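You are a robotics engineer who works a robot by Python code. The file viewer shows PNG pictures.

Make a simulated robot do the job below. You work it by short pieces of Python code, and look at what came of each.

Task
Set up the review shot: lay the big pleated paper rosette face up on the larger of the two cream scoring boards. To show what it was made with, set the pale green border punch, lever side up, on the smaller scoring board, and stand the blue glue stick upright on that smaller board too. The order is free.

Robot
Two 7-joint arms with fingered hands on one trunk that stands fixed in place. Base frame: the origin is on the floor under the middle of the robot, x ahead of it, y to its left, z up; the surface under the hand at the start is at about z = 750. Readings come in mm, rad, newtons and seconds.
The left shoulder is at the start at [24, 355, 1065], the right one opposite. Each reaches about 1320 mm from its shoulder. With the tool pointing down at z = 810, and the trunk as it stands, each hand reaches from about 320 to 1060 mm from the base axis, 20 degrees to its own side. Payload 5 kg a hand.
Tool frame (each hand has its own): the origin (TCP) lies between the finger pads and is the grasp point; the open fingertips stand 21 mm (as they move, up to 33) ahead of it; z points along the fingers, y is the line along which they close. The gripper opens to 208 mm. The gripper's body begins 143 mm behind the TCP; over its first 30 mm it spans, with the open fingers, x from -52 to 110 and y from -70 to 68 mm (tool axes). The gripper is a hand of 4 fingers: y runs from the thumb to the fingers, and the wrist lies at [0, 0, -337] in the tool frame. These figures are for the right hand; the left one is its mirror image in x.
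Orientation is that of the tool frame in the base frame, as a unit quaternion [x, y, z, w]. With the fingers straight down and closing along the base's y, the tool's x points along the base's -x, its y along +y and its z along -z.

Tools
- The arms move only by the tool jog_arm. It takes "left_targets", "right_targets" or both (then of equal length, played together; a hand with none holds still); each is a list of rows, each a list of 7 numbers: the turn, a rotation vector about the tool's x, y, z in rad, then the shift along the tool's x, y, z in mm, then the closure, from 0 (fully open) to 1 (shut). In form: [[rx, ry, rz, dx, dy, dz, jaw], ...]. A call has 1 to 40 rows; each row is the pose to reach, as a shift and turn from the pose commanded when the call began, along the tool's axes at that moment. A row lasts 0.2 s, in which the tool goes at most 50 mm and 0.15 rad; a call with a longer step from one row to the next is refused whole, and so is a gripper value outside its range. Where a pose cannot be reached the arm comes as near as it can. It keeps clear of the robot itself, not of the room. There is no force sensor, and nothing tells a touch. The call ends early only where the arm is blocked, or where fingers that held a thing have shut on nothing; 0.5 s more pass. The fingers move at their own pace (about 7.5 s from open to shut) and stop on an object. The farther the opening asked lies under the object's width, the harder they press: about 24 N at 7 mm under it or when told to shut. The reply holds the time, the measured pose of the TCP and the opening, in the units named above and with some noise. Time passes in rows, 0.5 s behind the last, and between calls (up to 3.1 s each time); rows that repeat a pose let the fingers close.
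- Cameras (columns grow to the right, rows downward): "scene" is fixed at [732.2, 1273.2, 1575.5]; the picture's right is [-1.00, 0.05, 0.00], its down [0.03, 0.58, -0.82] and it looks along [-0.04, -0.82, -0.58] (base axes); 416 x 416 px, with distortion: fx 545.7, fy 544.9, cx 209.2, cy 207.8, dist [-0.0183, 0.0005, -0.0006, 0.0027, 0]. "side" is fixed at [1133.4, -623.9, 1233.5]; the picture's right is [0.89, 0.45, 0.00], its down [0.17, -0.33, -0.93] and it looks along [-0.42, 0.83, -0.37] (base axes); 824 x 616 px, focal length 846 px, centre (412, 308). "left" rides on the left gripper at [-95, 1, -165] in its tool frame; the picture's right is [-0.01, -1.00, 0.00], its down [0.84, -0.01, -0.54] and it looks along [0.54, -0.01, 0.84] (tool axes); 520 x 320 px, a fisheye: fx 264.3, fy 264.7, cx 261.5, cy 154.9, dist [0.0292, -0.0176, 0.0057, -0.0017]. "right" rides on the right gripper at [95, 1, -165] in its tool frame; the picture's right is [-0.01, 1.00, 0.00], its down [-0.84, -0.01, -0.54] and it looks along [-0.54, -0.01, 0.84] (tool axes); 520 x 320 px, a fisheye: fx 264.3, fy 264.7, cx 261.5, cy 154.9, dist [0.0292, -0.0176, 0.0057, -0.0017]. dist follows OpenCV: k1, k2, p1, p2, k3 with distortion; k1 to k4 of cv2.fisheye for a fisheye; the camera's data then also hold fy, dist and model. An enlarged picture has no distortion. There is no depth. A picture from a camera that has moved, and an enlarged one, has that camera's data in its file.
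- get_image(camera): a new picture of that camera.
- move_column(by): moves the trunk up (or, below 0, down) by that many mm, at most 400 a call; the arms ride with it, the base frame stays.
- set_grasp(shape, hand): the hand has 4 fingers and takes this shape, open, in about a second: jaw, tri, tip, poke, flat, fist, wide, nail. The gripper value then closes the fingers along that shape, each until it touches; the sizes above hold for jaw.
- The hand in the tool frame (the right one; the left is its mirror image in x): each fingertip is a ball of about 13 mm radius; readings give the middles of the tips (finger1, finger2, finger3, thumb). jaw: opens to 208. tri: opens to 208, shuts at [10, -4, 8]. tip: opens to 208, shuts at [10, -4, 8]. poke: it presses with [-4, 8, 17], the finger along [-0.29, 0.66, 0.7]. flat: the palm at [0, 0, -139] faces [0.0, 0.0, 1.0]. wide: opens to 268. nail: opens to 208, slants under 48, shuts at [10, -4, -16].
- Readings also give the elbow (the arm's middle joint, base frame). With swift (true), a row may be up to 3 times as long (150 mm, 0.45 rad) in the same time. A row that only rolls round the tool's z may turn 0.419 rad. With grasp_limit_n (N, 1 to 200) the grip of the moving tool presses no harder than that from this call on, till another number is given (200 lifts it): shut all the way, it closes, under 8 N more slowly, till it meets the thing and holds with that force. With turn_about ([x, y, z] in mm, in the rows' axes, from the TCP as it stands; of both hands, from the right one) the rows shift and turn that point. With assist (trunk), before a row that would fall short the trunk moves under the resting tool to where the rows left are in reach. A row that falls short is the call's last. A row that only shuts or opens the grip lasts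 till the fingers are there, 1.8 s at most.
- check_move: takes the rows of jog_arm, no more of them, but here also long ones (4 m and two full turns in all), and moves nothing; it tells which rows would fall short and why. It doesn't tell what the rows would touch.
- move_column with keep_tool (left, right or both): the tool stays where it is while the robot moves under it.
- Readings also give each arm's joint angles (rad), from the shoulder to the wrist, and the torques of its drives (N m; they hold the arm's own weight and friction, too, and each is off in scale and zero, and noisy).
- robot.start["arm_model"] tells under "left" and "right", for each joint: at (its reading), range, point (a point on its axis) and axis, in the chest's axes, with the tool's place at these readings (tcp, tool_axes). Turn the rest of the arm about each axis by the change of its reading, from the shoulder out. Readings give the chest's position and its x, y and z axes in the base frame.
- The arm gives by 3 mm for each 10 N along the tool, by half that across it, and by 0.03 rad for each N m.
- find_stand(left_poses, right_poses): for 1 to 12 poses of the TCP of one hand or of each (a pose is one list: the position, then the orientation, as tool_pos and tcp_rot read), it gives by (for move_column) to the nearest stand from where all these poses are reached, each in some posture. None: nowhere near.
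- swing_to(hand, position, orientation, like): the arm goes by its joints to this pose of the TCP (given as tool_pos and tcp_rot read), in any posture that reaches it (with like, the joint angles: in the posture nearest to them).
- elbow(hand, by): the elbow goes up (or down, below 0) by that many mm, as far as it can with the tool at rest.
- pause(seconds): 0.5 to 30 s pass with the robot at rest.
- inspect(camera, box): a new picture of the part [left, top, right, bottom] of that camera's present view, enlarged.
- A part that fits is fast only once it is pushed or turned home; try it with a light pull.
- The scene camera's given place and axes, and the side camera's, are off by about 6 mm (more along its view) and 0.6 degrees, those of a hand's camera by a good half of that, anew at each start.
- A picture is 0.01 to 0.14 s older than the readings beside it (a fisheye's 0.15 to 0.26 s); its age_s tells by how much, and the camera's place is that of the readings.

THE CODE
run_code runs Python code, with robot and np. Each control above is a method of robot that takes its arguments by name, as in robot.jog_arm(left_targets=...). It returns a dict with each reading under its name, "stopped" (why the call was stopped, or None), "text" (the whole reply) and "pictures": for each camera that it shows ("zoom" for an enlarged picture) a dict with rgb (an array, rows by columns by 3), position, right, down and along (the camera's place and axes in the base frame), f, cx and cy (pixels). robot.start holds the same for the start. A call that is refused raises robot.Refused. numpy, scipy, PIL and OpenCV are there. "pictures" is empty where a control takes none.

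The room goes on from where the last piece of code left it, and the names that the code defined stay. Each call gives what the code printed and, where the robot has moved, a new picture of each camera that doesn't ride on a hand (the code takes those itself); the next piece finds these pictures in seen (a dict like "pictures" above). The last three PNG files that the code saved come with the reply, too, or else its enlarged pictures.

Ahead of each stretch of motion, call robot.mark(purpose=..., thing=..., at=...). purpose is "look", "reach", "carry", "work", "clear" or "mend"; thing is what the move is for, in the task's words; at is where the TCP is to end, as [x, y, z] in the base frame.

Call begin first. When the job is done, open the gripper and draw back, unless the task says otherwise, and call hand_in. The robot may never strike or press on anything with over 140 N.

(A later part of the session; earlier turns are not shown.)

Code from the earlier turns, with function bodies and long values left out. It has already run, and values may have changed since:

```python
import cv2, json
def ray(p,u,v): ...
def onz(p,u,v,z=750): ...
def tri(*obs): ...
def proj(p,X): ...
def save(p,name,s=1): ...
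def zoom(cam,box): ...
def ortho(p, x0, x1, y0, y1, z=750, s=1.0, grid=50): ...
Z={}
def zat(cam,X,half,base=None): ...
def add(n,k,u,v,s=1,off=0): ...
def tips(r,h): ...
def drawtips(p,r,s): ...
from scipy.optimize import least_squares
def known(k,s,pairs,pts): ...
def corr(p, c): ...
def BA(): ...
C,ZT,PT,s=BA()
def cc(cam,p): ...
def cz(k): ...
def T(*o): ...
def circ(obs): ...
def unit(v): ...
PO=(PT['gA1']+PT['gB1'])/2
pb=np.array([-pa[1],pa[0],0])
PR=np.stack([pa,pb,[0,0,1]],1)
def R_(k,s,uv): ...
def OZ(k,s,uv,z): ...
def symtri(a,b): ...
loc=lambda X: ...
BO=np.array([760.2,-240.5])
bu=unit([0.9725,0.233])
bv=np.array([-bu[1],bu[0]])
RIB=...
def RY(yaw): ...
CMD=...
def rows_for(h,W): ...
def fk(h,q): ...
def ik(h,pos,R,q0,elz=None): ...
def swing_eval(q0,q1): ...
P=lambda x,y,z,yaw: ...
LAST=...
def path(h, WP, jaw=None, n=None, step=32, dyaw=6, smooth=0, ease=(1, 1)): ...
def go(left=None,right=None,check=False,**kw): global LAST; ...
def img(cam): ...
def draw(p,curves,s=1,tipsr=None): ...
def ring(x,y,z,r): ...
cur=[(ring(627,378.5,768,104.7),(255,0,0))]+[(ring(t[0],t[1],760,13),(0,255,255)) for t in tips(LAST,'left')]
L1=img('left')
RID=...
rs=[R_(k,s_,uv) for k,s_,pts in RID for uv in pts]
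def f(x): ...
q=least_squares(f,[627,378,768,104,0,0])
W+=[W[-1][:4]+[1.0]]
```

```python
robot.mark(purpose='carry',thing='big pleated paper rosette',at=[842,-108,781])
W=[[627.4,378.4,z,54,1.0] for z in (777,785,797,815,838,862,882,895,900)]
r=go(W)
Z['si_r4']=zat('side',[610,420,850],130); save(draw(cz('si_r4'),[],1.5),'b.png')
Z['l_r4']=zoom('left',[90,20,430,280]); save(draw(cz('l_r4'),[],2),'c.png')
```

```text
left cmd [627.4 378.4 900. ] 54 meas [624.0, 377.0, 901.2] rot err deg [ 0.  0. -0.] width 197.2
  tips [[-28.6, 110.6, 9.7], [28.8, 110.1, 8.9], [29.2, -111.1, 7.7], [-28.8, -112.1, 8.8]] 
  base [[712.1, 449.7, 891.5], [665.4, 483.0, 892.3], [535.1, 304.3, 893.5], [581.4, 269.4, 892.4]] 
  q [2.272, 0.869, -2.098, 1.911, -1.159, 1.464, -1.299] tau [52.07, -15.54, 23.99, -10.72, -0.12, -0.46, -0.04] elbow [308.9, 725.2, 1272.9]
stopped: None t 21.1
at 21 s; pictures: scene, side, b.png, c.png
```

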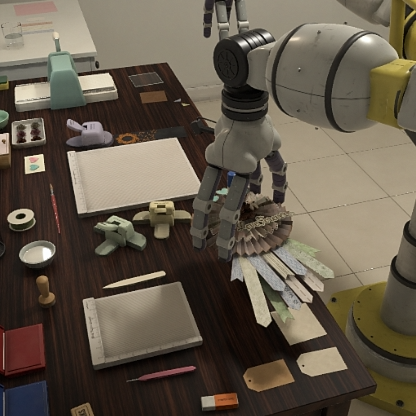

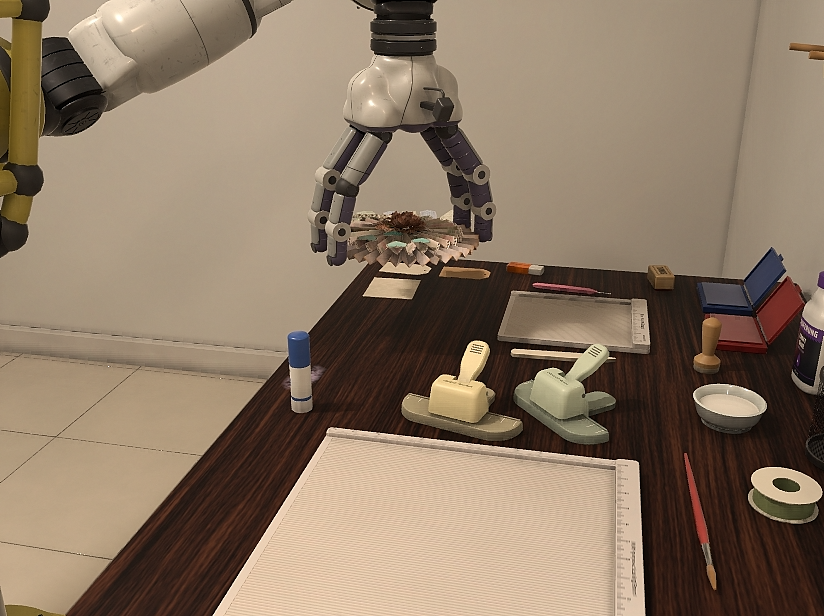

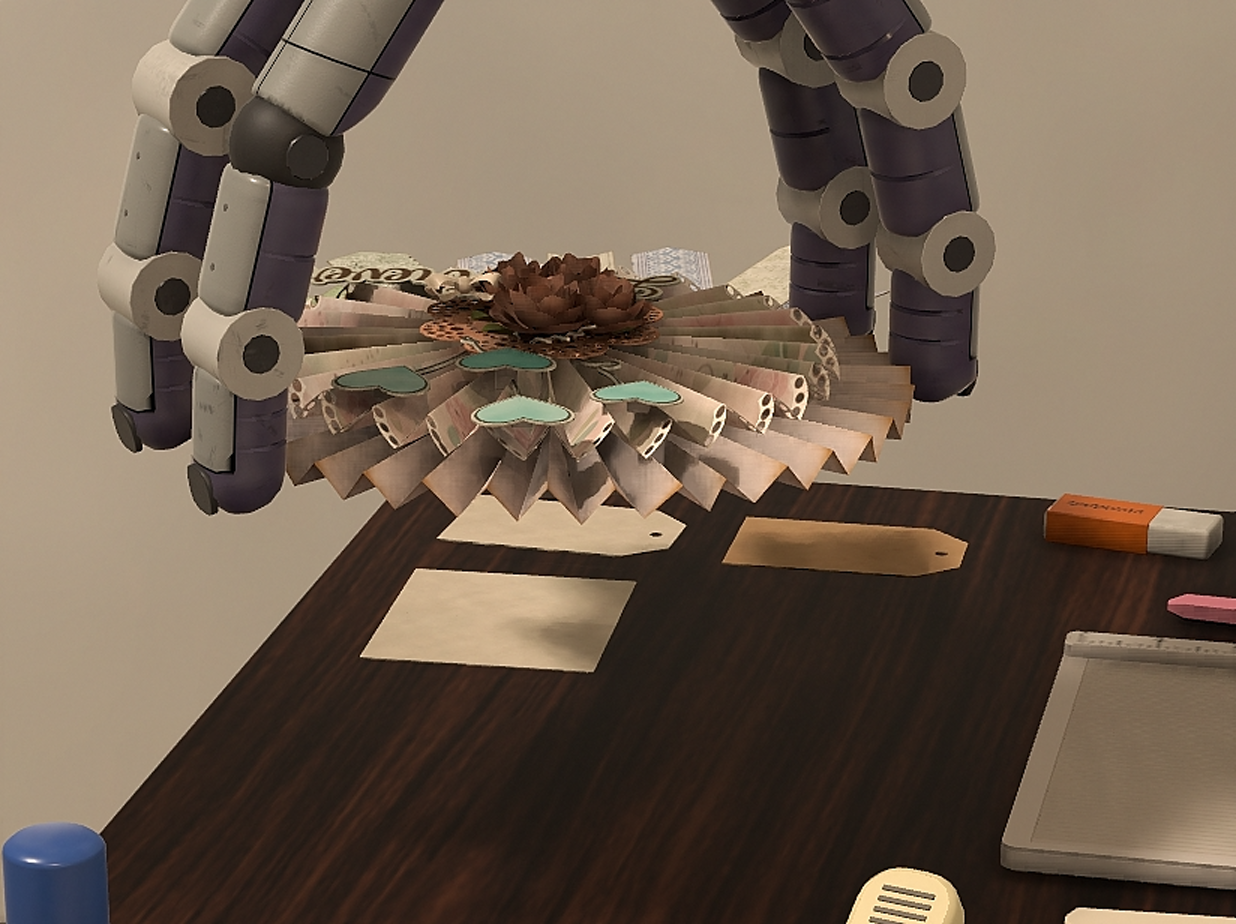

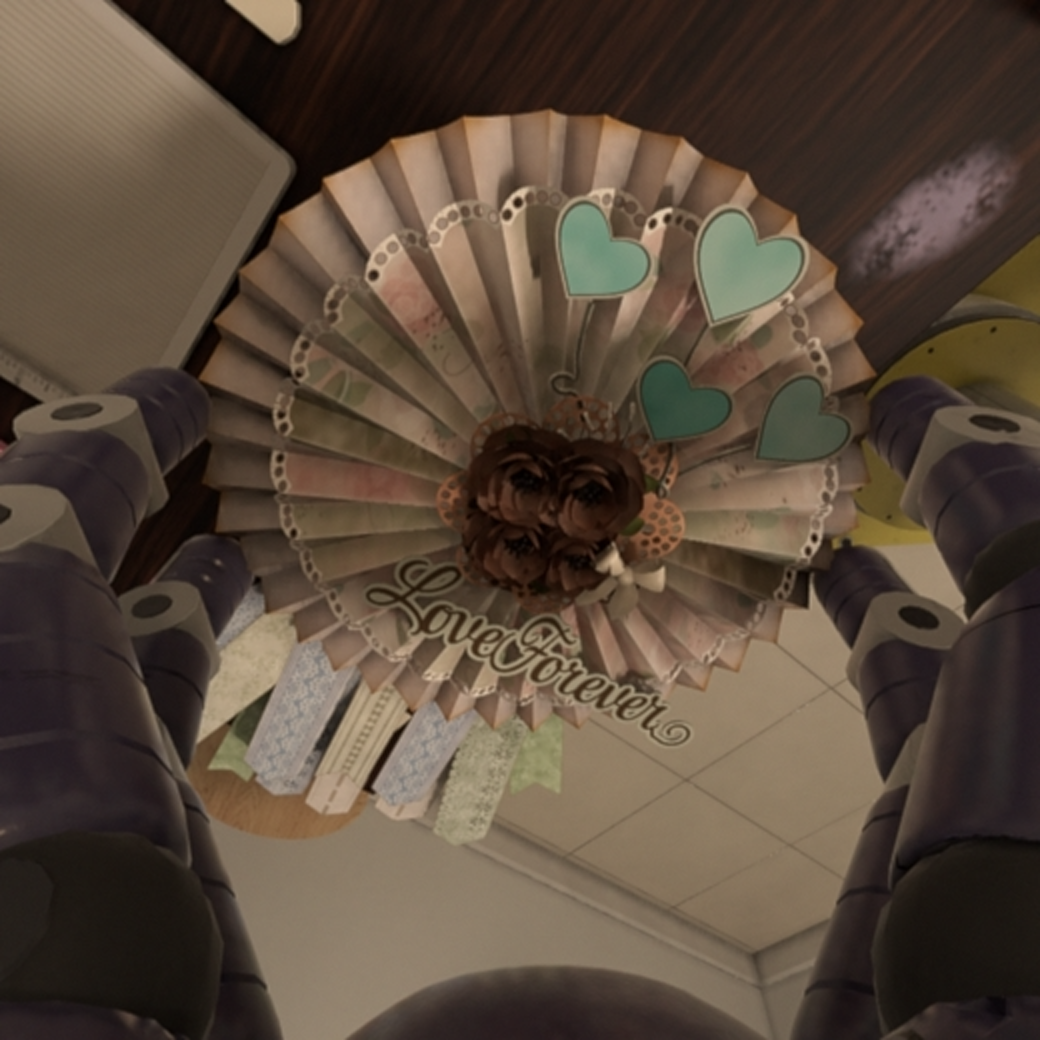

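```python
r=robot.get_image(camera='left'); print(r.get('left_tool_pos'),r.get('left_tcp_rot'),r.get('chest position'))
Z['sc_r4']=zat('scene',[570,530,860],65); save(Z['sc_r4'],'a.png',2.5)
Z['l_r5']=zoom('left',[140,190,300,290]); save(Z['l_r5'],'c.png',2)
```

```text
None None None
at 21 s; pictures: a.png, c.png
```

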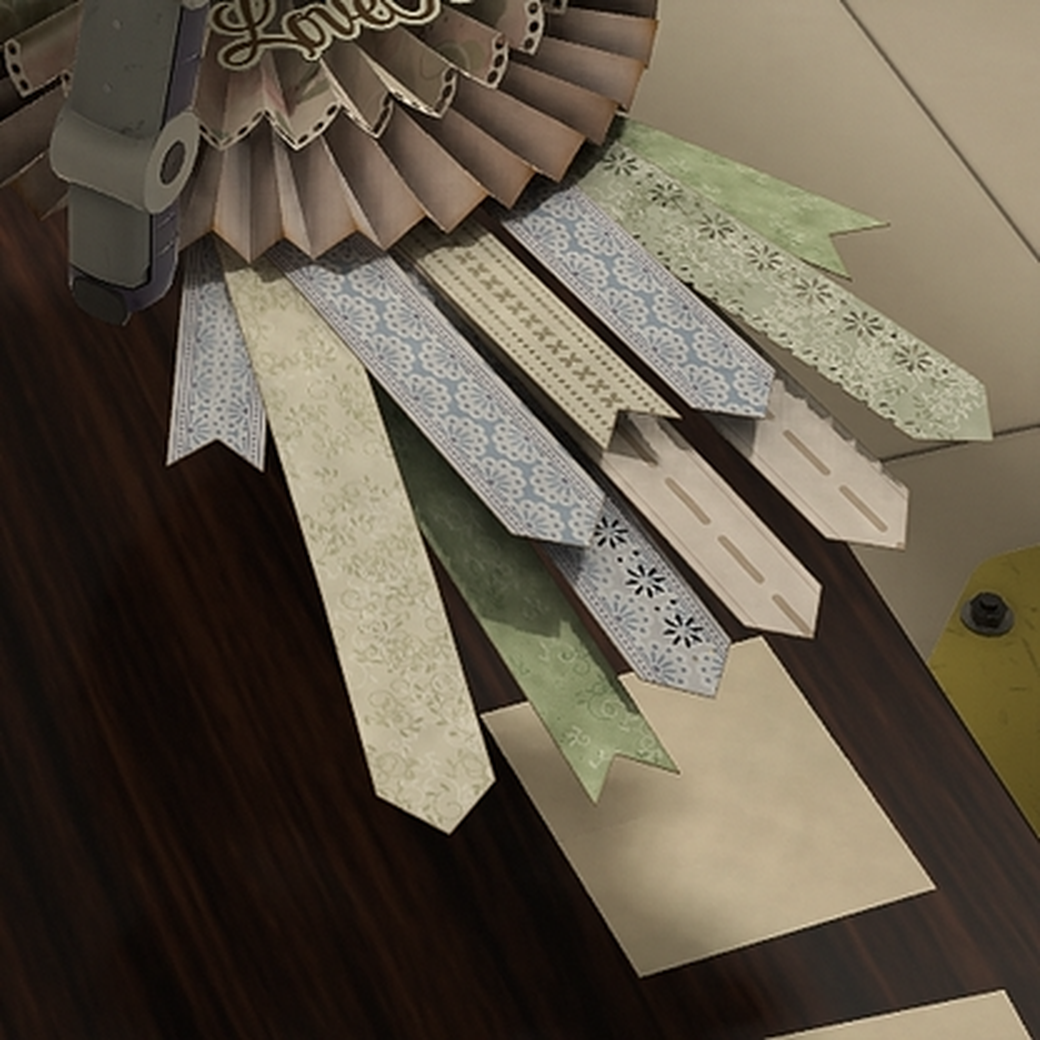

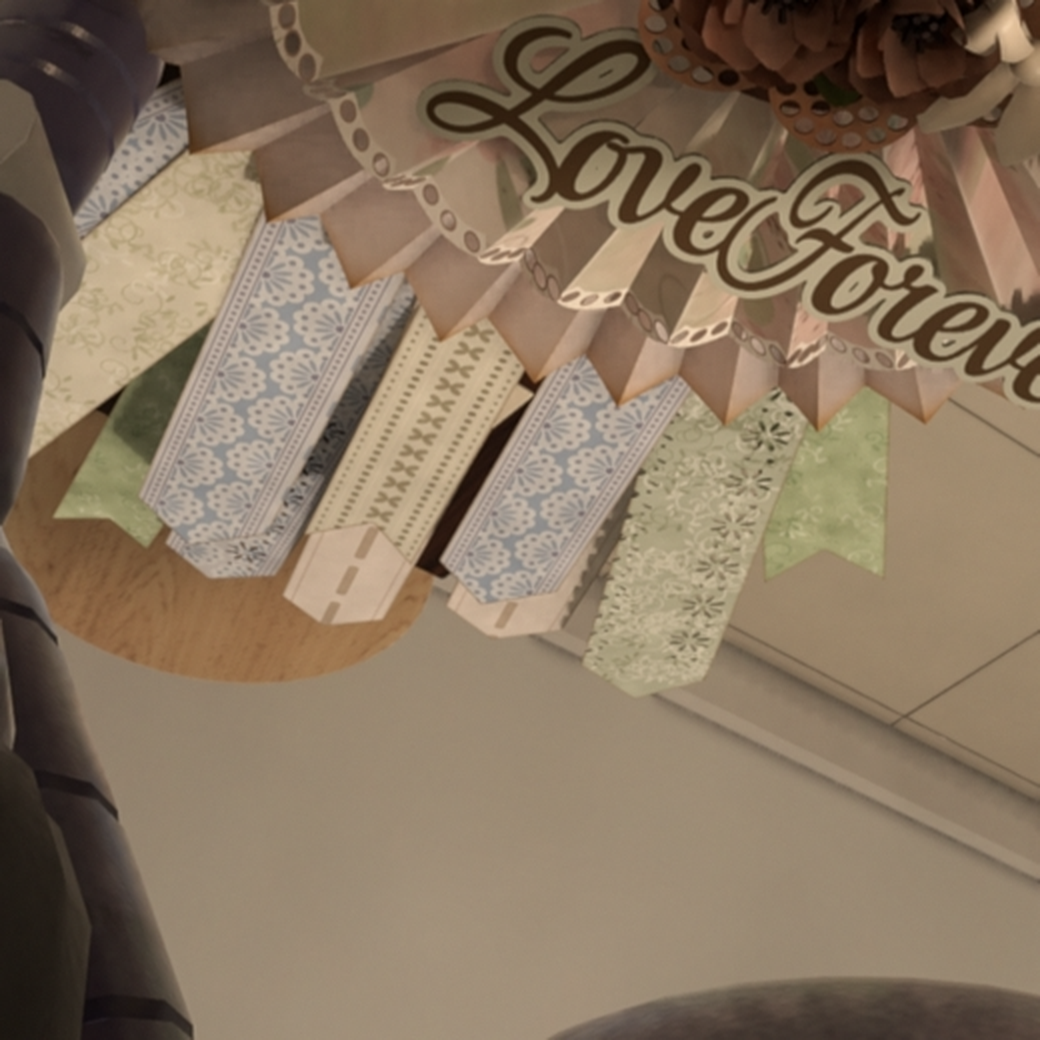

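```python
for n,a,b in [('green1',(595,804),(53,517)),('green2',(681,772),(148,548)),('blue',(716,696),(209,578)),('pink1',(813,637),(324,624)),('pink2',(905,549),(497,637)),('lace',(991,440),(636,697)),('blue2',(766,418),(483,603))]:
    print(n,T(('sc_r4',2.5,a),('l_r5',2,b)))
for z in (840,850,860,870): print(OZ('sc_r4',2.5,(449,834),z))
p=img('left'); print(p['position'], p['position']-RY(54).apply([-95,1,-165]))
print(LAST['chest position'],LAST['chest axes'])
ang=-45; tgt=BO+111*bu+110*bv; print(tgt)
W=path('left',[[700,250,925,42],[800,0,920,16],[tgt[0],tgt[1],880,54+ang],[tgt[0],tgt[1],850,54+ang]],step=30,smooth=30)
print(len(W),go(W,check=True))
```

```text
green1 (array([572.8, 623. , 852.5]), [0.8, 0.8])
green2 (array([552.4, 614.7, 852. ]), [0.9, 0.9])
blue (array([542.9, 600.5, 860.3]), [1.1, 1.1])
pink1 (array([518.7, 587.3, 863.7]), [1.1, 1.1])
pink2 (array([491.3, 559.7, 862.4]), [0.7, 0.7])
lace (array([467.2, 536.5, 873.2]), [0.8, 0.8])
blue2 (array([520.2, 533.5, 880.3]), [0.9, 0.9])
[602.69 618.24 840.  ]
[604.47 627.11 850.  ]
[606.25 635.98 860.  ]
[608.02 644.84 870.  ]
[ 703.4  320.3 1065.9] [625.96 375.33 900.9 ]
[3.9, -0.4, 1065.6] [[0.9999, 0.0, -0.0141], [0.0, 1.0, 0.0], [0.0141, 0.0, 0.9999]]
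[ 842.52 -107.67]
22 every row is in reach
left fingertips at the last pose, as now bent (base frame): [[955.0, -120.0, 841.0], [946.0, -63.0, 841.0], [727.0, -98.0, 842.0], [735.0, -155.0, 841.0]]
at 21 s; pictures: scene, side
```

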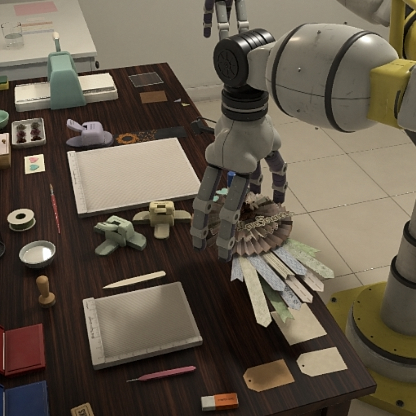

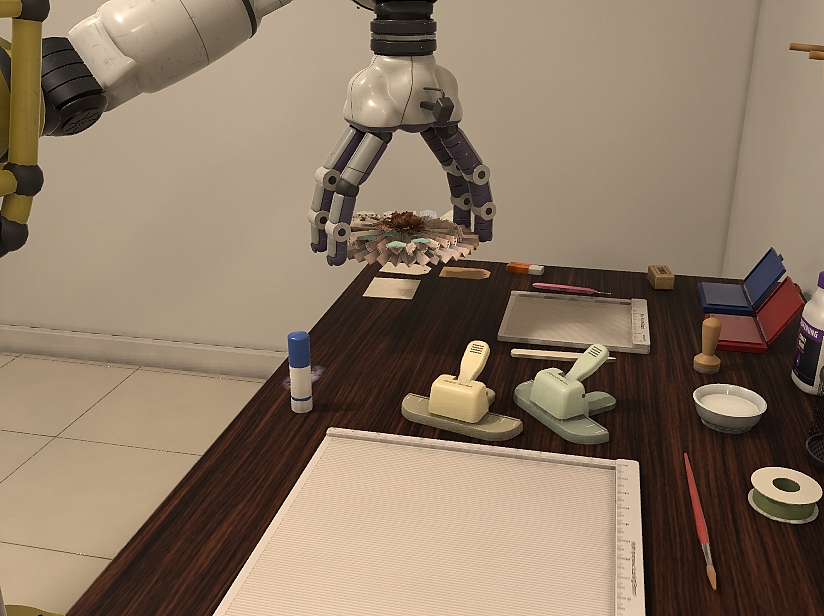

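```python
def tails(ang,cu,cv):
    c,s_=np.cos(np.radians(ang)),np.sin(np.radians(ang)); Q=RIB@np.array([[c,s_],[-s_,c]]); return np.stack([Q@bu+cu,Q@bv+cv],1).round().tolist()
for a in (-43,-45,-47): print(a,tails(a,111,112))
tgt=BO+111*bu+112*bv
robot.mark(purpose='carry',thing='big pleated paper rosette',at=[float(tgt[0]),float(tgt[1]),781])
W=path('left',[[690,250,930,42],[825,-65,920,12],[tgt[0],tgt[1],885,9],[tgt[0],tgt[1],828,9]],step=30,smooth=25)
r=go(W)
Z['sc_r6']=zat('scene',[880,-40,780],80); save(Z['sc_r6'],'a.png',2.5)
Z['l_r6']=zoom('left',[70,0,450,300]); save(Z['l_r6'],'c.png',2)
```

```text
-43 [[269.0, 175.0], [261.0, 195.0], [328.0, 258.0], [328.0, 275.0], [311.0, 277.0], [291.0, 295.0], [274.0, 307.0], [255.0, 306.0], [230.0, 318.0], [194.0, 326.0], [160.0, 333.0], [143.0, 325.0], [104.0, 285.0]]
-45 [[271.0, 169.0], [263.0, 189.0], [333.0, 250.0], [333.0, 268.0], [317.0, 270.0], [298.0, 289.0], [280.0, 301.0], [262.0, 301.0], [237.0, 314.0], [201.0, 323.0], [167.0, 331.0], [150.0, 324.0], [110.0, 285.0]]
-47 [[273.0, 164.0], [266.0, 184.0], [337.0, 243.0], [339.0, 260.0], [323.0, 263.0], [304.0, 282.0], [287.0, 295.0], [268.0, 295.0], [244.0, 309.0], [209.0, 320.0], [175.0, 329.0], [158.0, 322.0], [116.0, 285.0]]
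left cmd [ 842.05 -105.72  828.  ] 8.999999999999996 meas [839.3, -106.3, 827.5] rot err deg [0.15 0.17 0.17] width 197.2
  tips [[-28.6, 110.6, 9.7], [28.8, 110.1, 8.9], [29.2, -111.1, 7.7], [-28.8, -112.1, 8.8]] 
  base [[953.0, -116.9, 817.4], [943.4, -60.3, 818.4], [724.9, -95.2, 820.2], [733.2, -152.6, 818.9]] 
  q [1.834, -0.19, -1.909, 0.716, -1.117, 1.517, -2.131] tau [77.03, 7.5, 15.43, -11.44, -0.27, -0.54, -0.03] elbow [505.0, 223.0, 1173.4]
stopped: None t 26.1
at 26 s; pictures: scene, side, a.png, c.png
```

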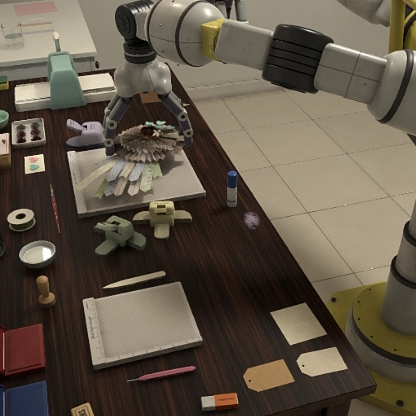

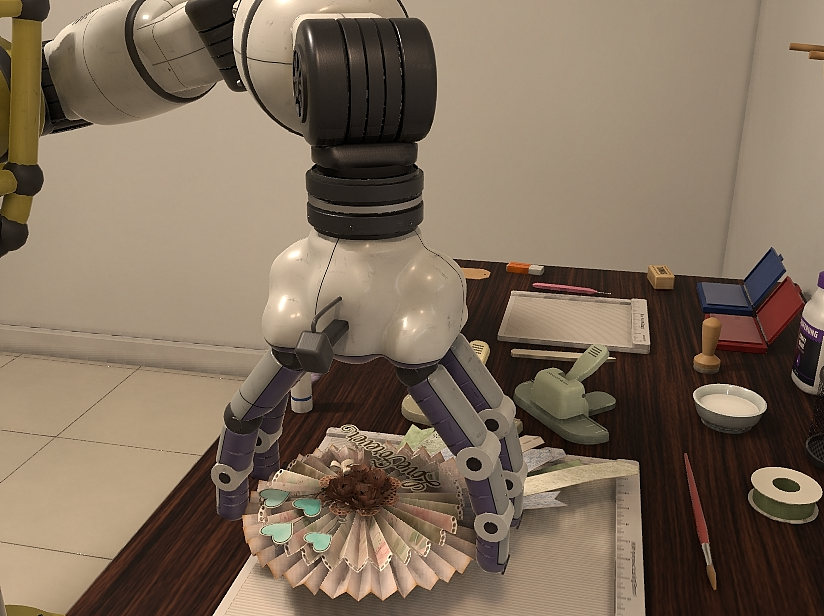

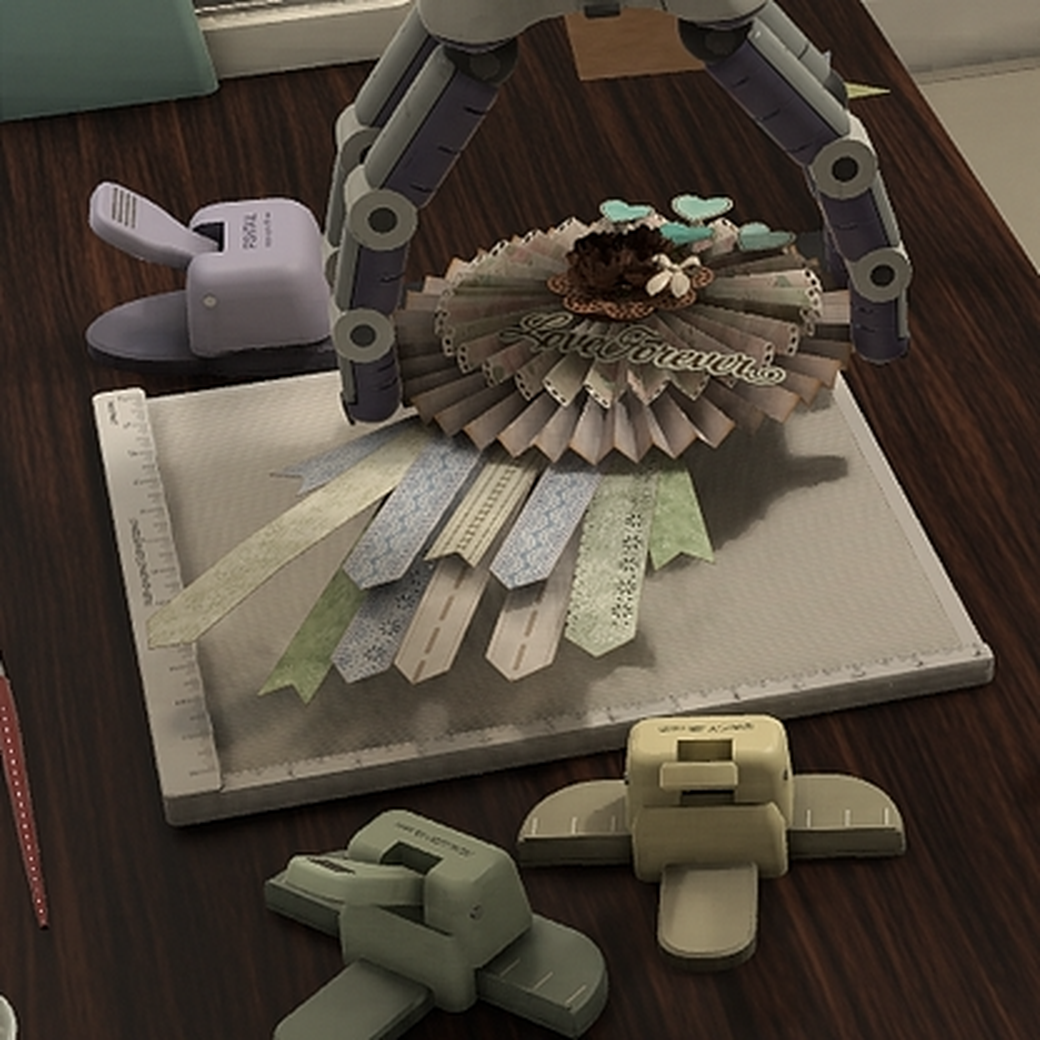

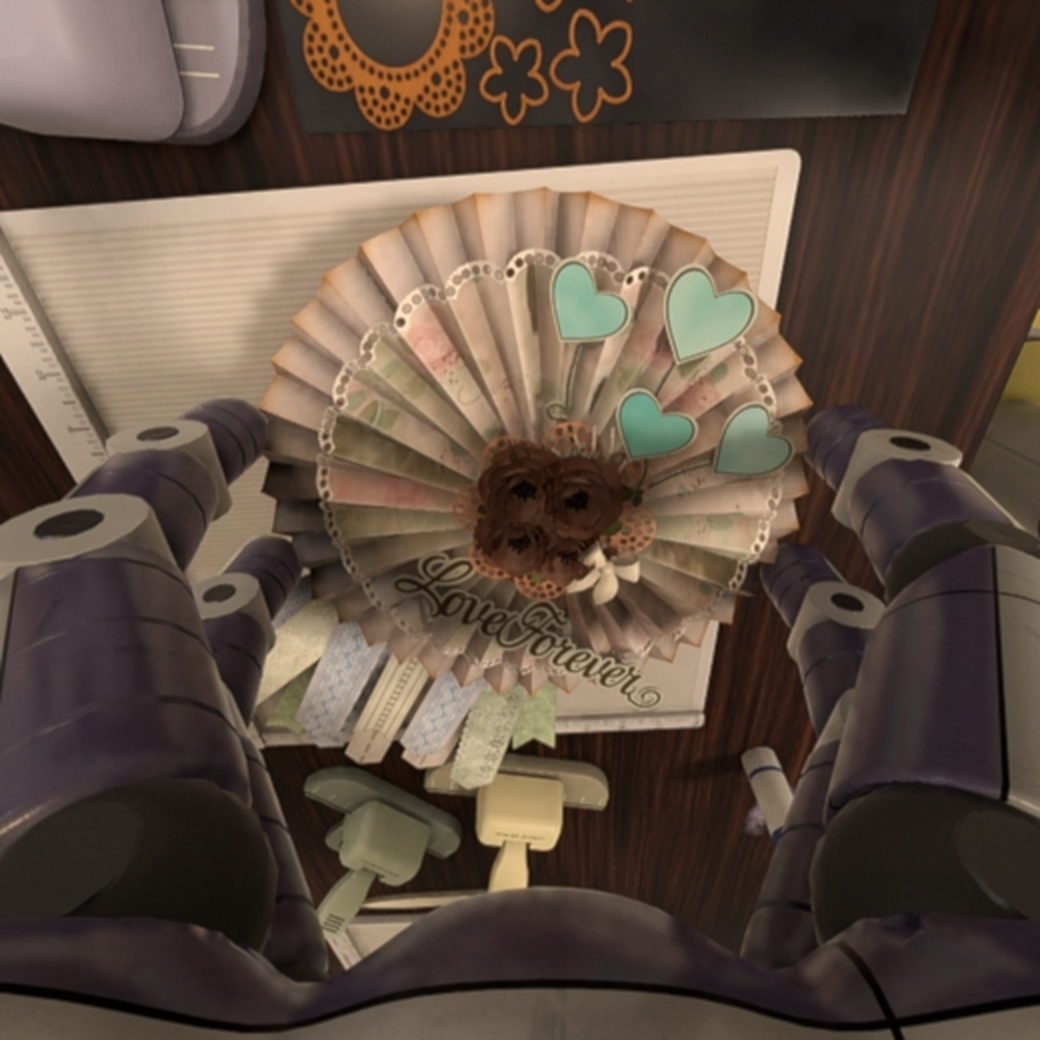

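```python
robot.mark(purpose='carry',thing='big pleated paper rosette',at=[842,-106,781])
x,y=844.0,-106.0
W=[[843,y,820,9,1.],[x,y,808,9,1.],[x,y,797,9,1.],[x,y,789,9,1.],[x,y,784,9,1.],[x,y,781.3,9,1.]]
r=go(W)
if r['stopped'] is None and abs(r['left_tool_pos'][2]-781)<2:
    robot.mark(purpose='clear',thing='big pleated paper rosette',at=[x,y,850])
    W=[[x,y,781.3,9,0.16]]+[[x,y,z,9,0.16] for z in (790,810,835,850)]
    r=go(W)
Z['sc_r7']=zat('scene',[880,-40,780],80); save(Z['sc_r7'],'a.png',2.5)
Z['si_r7']=zoom('side',[200,330,660,616]); save(Z['si_r7'],'b.png',1.5)
```

```text
left cmd [ 844.  -106.   781.3] 9 meas [843.9, -108.0, 781.4] rot err deg [0.07 0.09 0.17] width 197.2
  tips [[-28.6, 110.6, 9.7], [28.8, 110.1, 8.9], [29.2, -111.1, 7.7], [-28.8, -112.1, 8.8]] 
  base [[957.6, -118.6, 771.5], [948.0, -62.0, 772.4], [729.6, -96.9, 773.9], [737.8, -154.3, 772.7]] 
  q [1.785, -0.19, -1.923, 0.723, -1.145, 1.471, -2.126] tau [74.77, 4.95, 14.97, -10.86, -0.04, -0.37, -0.23] elbow [508.2, 224.8, 1150.0]
stopped: None t 27.5
left cmd [ 844. -106.  850.] 9 meas [843.4, -105.3, 849.2] rot err deg [-0.1   0.24  0.24] width 226.5
  tips [[-28.7, 125.5, 3.2], [29.8, 124.5, 3.0], [29.2, -126.2, 3.0], [-30.3, -125.2, 2.9]] 
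  base [[971.9, -113.5, 845.5], [961.5, -55.9, 845.6], [714.1, -96.8, 846.7], [724.7, -155.3, 846.9]] 
  q [1.845, -0.197, -1.883, 0.679, -1.127, 1.552, -2.15] tau [75.13, 6.65, 14.59, -11.26, -0.04, -0.49, -0.12] elbow [504.8, 220.3, 1178.3]
stopped: None t 30.2
at 30 s; pictures: scene, side, a.png, b.png
```

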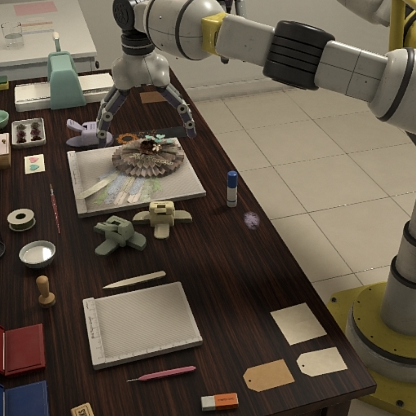

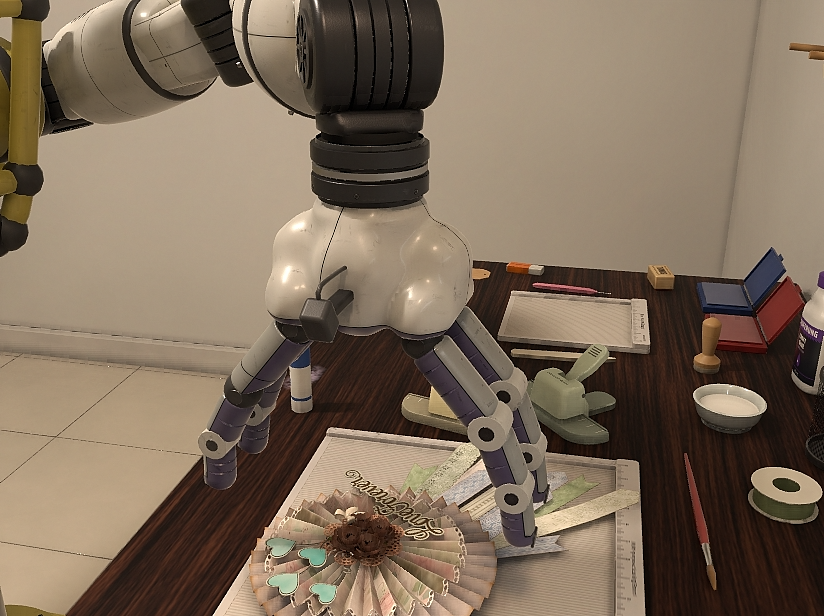

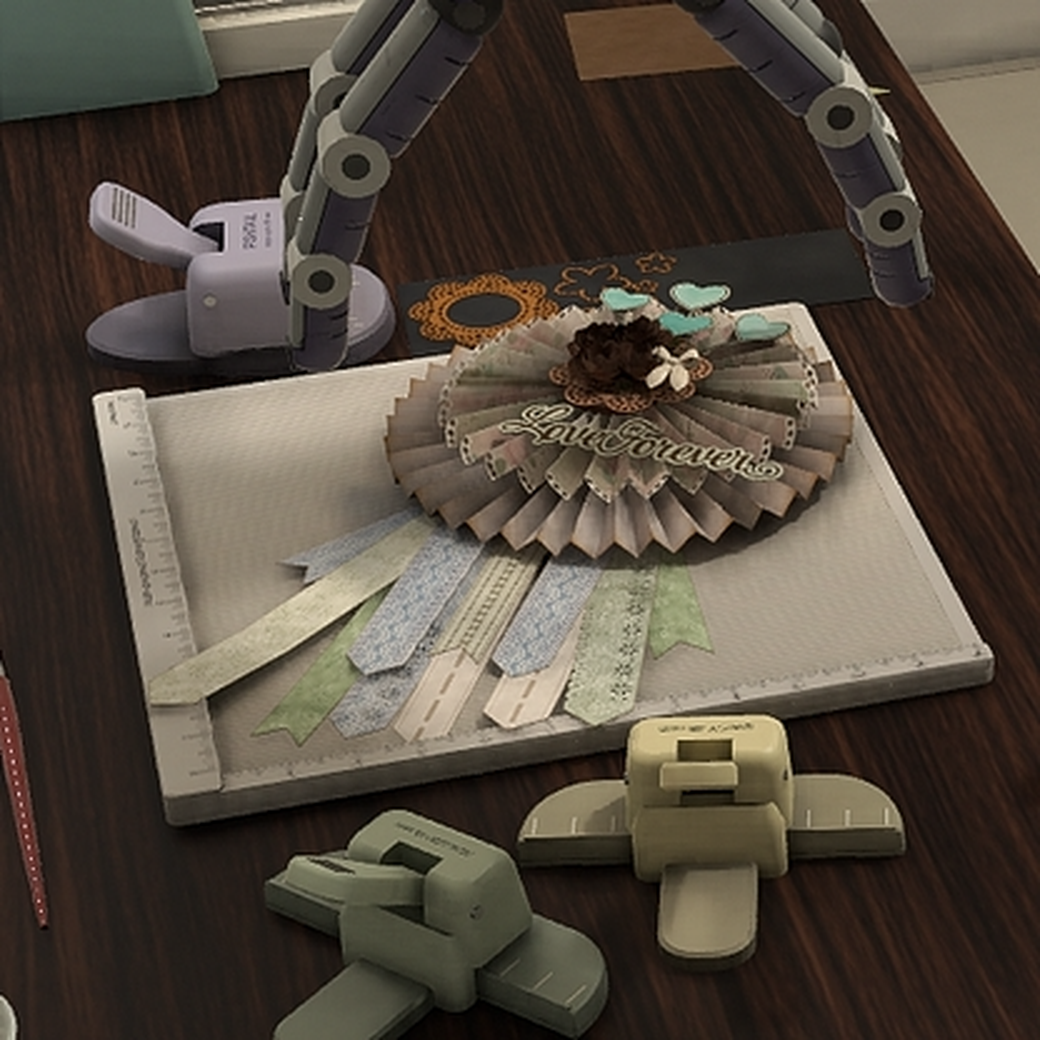

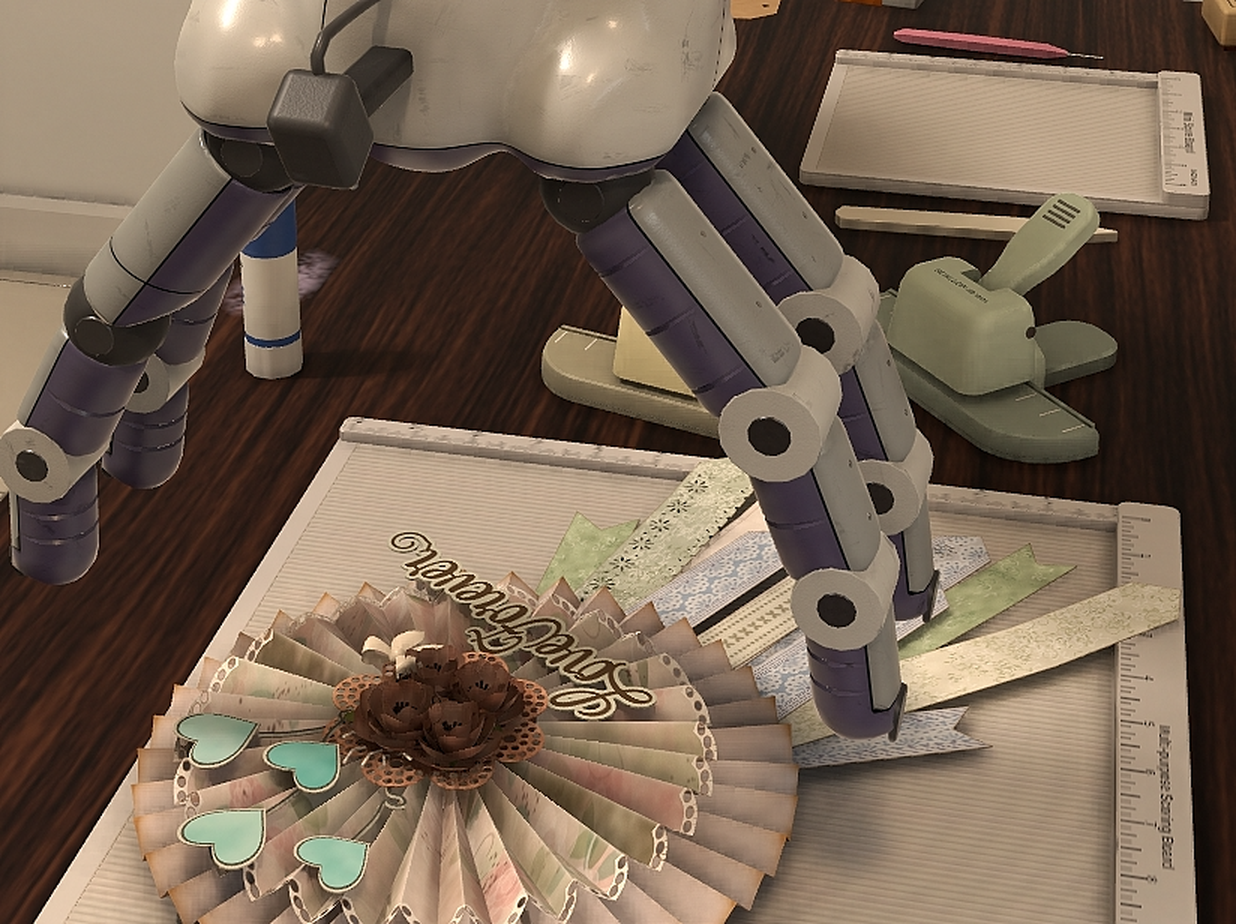

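```python
G=PO+26*pb; YP=144.9
W=path('left',[[855,-40,900,30],[G[0],G[1]-20,905,YP-8],[G[0],G[1],868,YP]],jaw=1-86/268,n=25,smooth=20)
c=go(W,check=True); print(c)
if c.startswith('every'):
    robot.mark(purpose='reach',thing='pale green border punch',at=[float(G[0]),float(G[1]),801])
    r=go(W,grasp_limit_n=24)
    pl=lambda L:[PO+PR@np.array(p) for p in L]
    cur=[(np.array(pl([[-28,-17,801],[28,-17,801],[28,10,801],[-28,10,801]])),(255,0,0))]+[(ring(t[0],t[1],784,13),(0,255,255)) for t in tips(LAST,'left')]
    Z['l_p2']=zoom('left',[150,20,370,200]); save(draw(cz('l_p2'),cur,2),'a.png')
    Z['si_p2']=zat('side',[900,250,815],110); save(draw(cz('si_p2'),cur,1.5,LAST),'b.png')
    Z['sc_p2']=zat('scene',[900,250,815],50); save(draw(cz('sc_p2'),cur,2.5,LAST),'c.png')
```

```text
every row is in reach
left fingertips at the last pose, as now bent (base frame): [[827.0, 357.0, 865.0], [793.0, 310.0, 865.0], [999.0, 166.0, 865.0], [1032.0, 214.0, 865.0]]
left cmd [913.22 262.88 868.  ] 144.90000000000003 meas [911.7, 263.5, 868.4] rot err deg [-0.15  0.05  0.38] width 85.1
  tips [[-29.1, 55.3, 8.1], [29.0, 55.3, 8.7], [29.5, -55.4, 8.3], [-30.4, -55.4, 8.7]] 
  base [[882.8, 318.9, 860.2], [849.7, 271.1, 859.7], [940.4, 207.7, 860.2], [974.5, 256.9, 859.7]] 
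  q [1.998, 0.279, -2.178, 0.956, -0.962, 1.442, -0.096] tau [77.89, -3.0, 17.48, -15.09, -0.38, -0.76, -0.03] elbow [488.7, 466.3, 1247.7]
stopped: None t 35.6
at 36 s; pictures: scene, side, a.png, b.png, c.png
```

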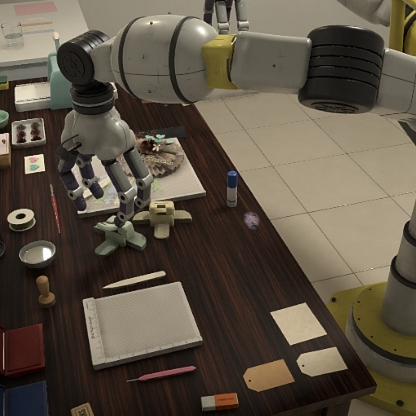

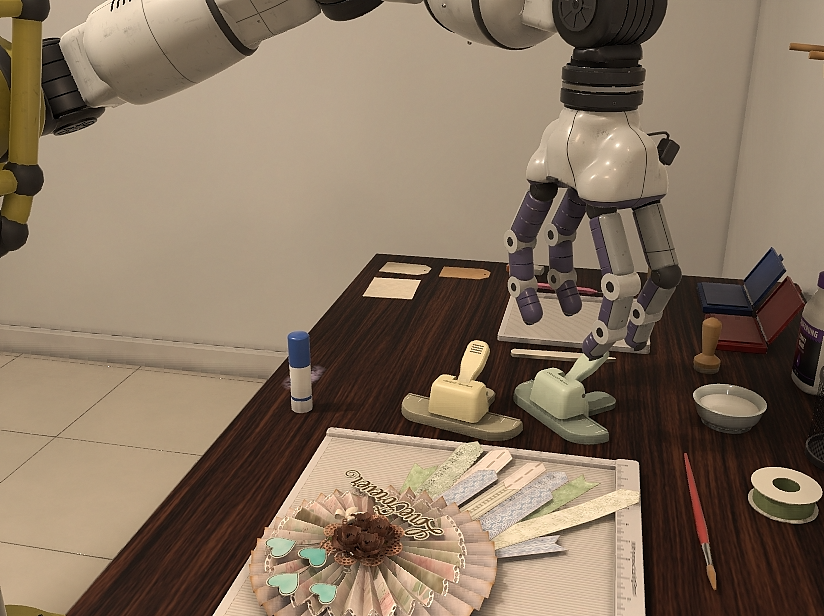

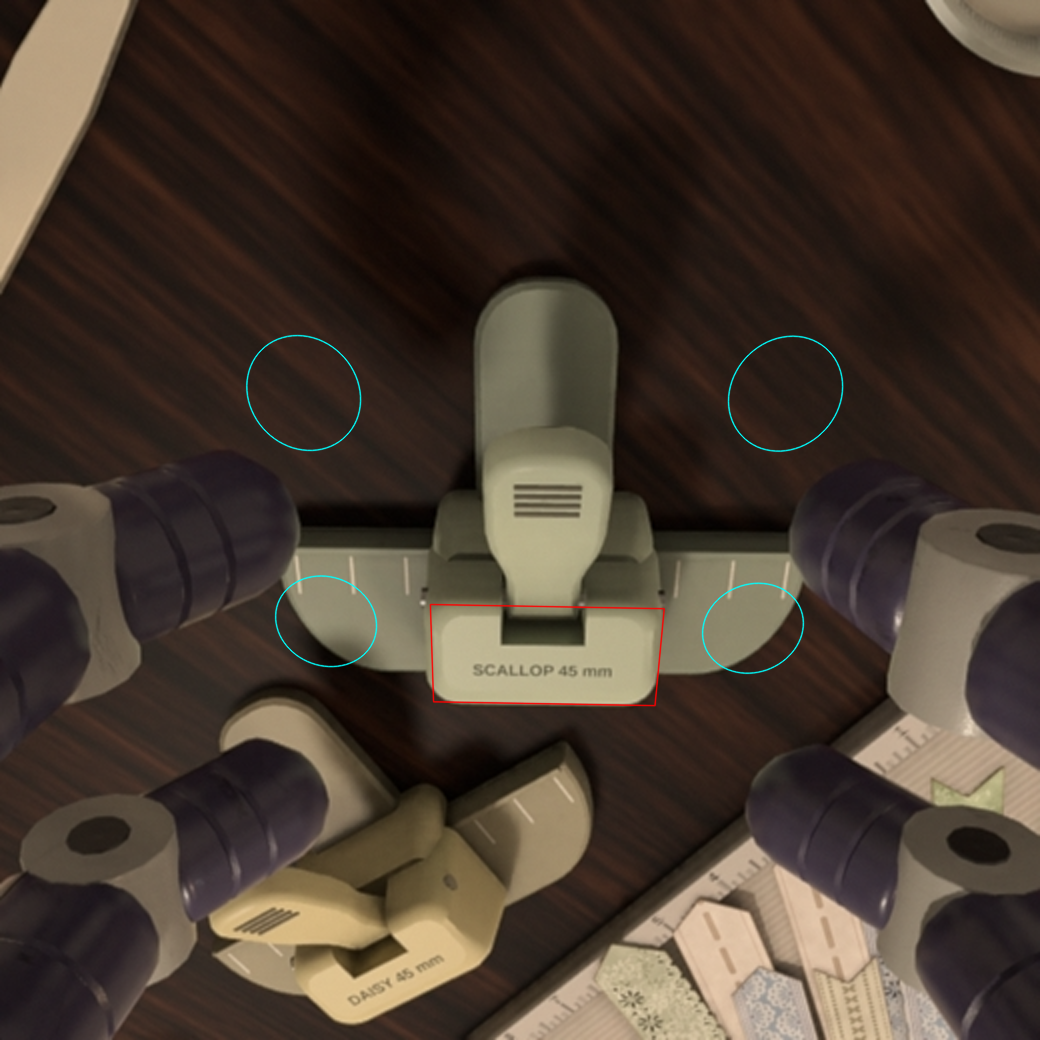

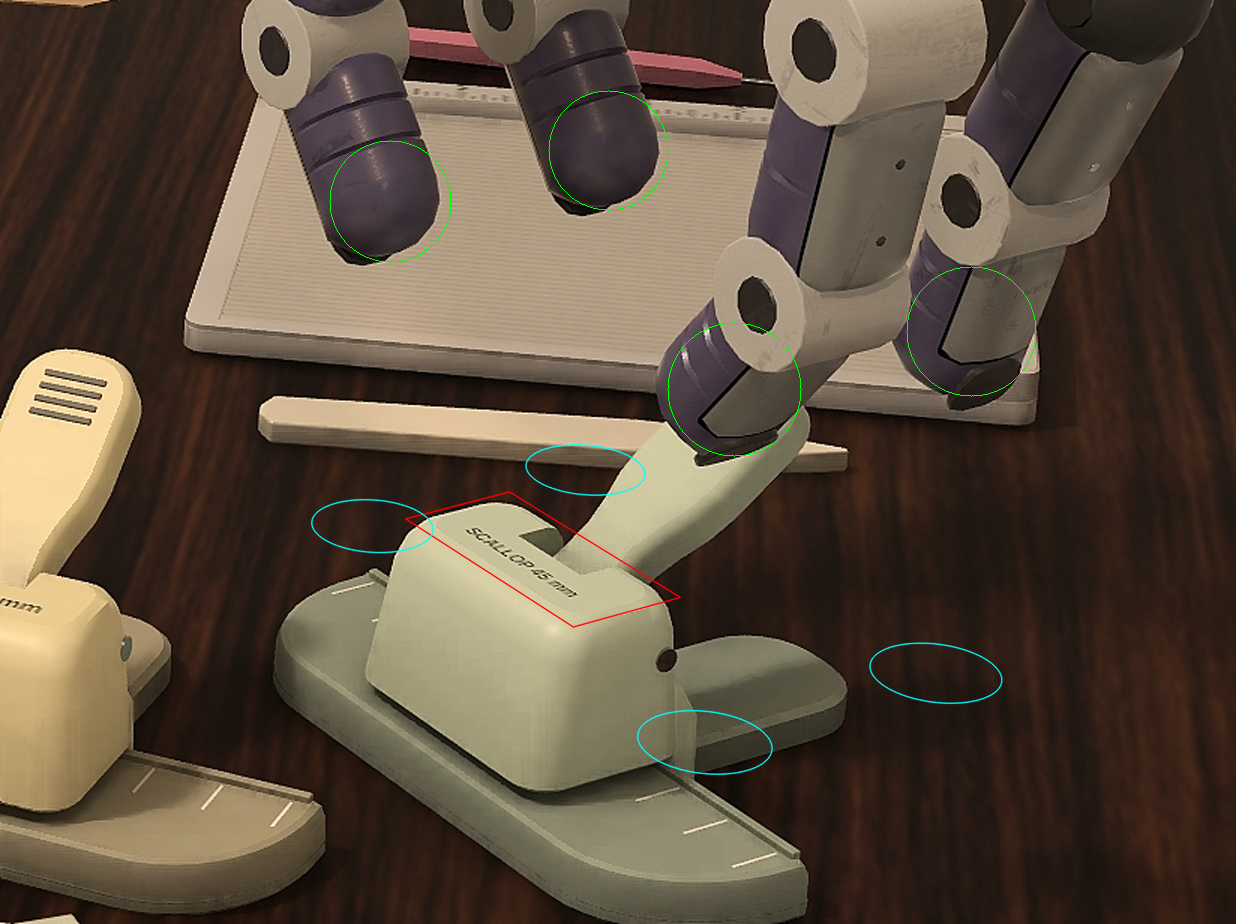

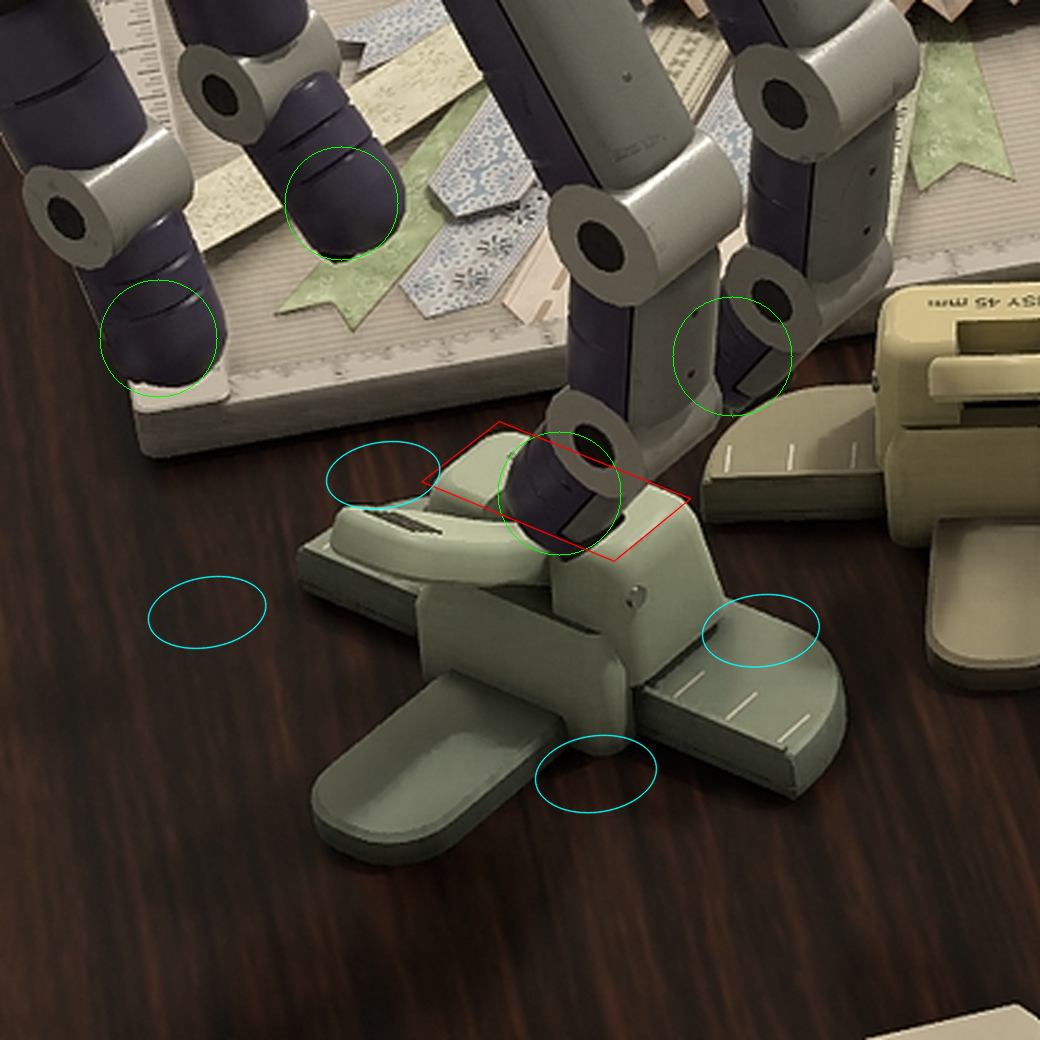

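```python
G=PO+29.2*pb
robot.mark(purpose='reach',thing='pale green border punch',at=[float(G[0]),float(G[1]),796])
W=path('left',[[G[0],G[1],796,YP-0.3]],n=6)
for w in W[-3:]: w[4]=1-74/268
W+=[W[-1][:4]+[1-48/268]]
r=go(W)
print([loc(t) for t in tips(r,'left')])
Z['l_p3']=zoom('left',[150,60,370,240]); save(Z['l_p3'],'a.png',2)
Z['si_p3']=zat('side',[900,250,815],110); save(Z['si_p3'],'b.png',1.5)
```

```text
left cmd [915.06 265.5  796.  ] 144.6 meas [912.5, 265.2, 796.0] rot err deg [-0.11  0.2   0.02] width 46.7
  tips [[-29.4, 40.1, 8.1], [29.1, 15.9, 1.4], [28.6, -15.2, 2.0], [-28.5, -39.0, 7.7]] 
  base [[896.8, 312.4, 787.9], [882.7, 250.7, 794.7], [908.3, 233.1, 794.1], [960.8, 265.8, 788.1]] 
  q [1.927, 0.293, -2.185, 0.986, -1.002, 1.363, -0.091] tau [80.07, -2.23, 17.93, -14.21, -0.4, -0.41, 0.0] elbow [499.6, 472.7, 1212.6]
stopped: None t 38.4
[array([-41.88,  57.07, 787.87]), array([-17.98,  -1.54, 794.73]), array([ 13.12,  -1.2 , 794.07]), array([ 37.21,  55.75, 788.13])]
at 38 s; pictures: scene, side, a.png, b.png
```

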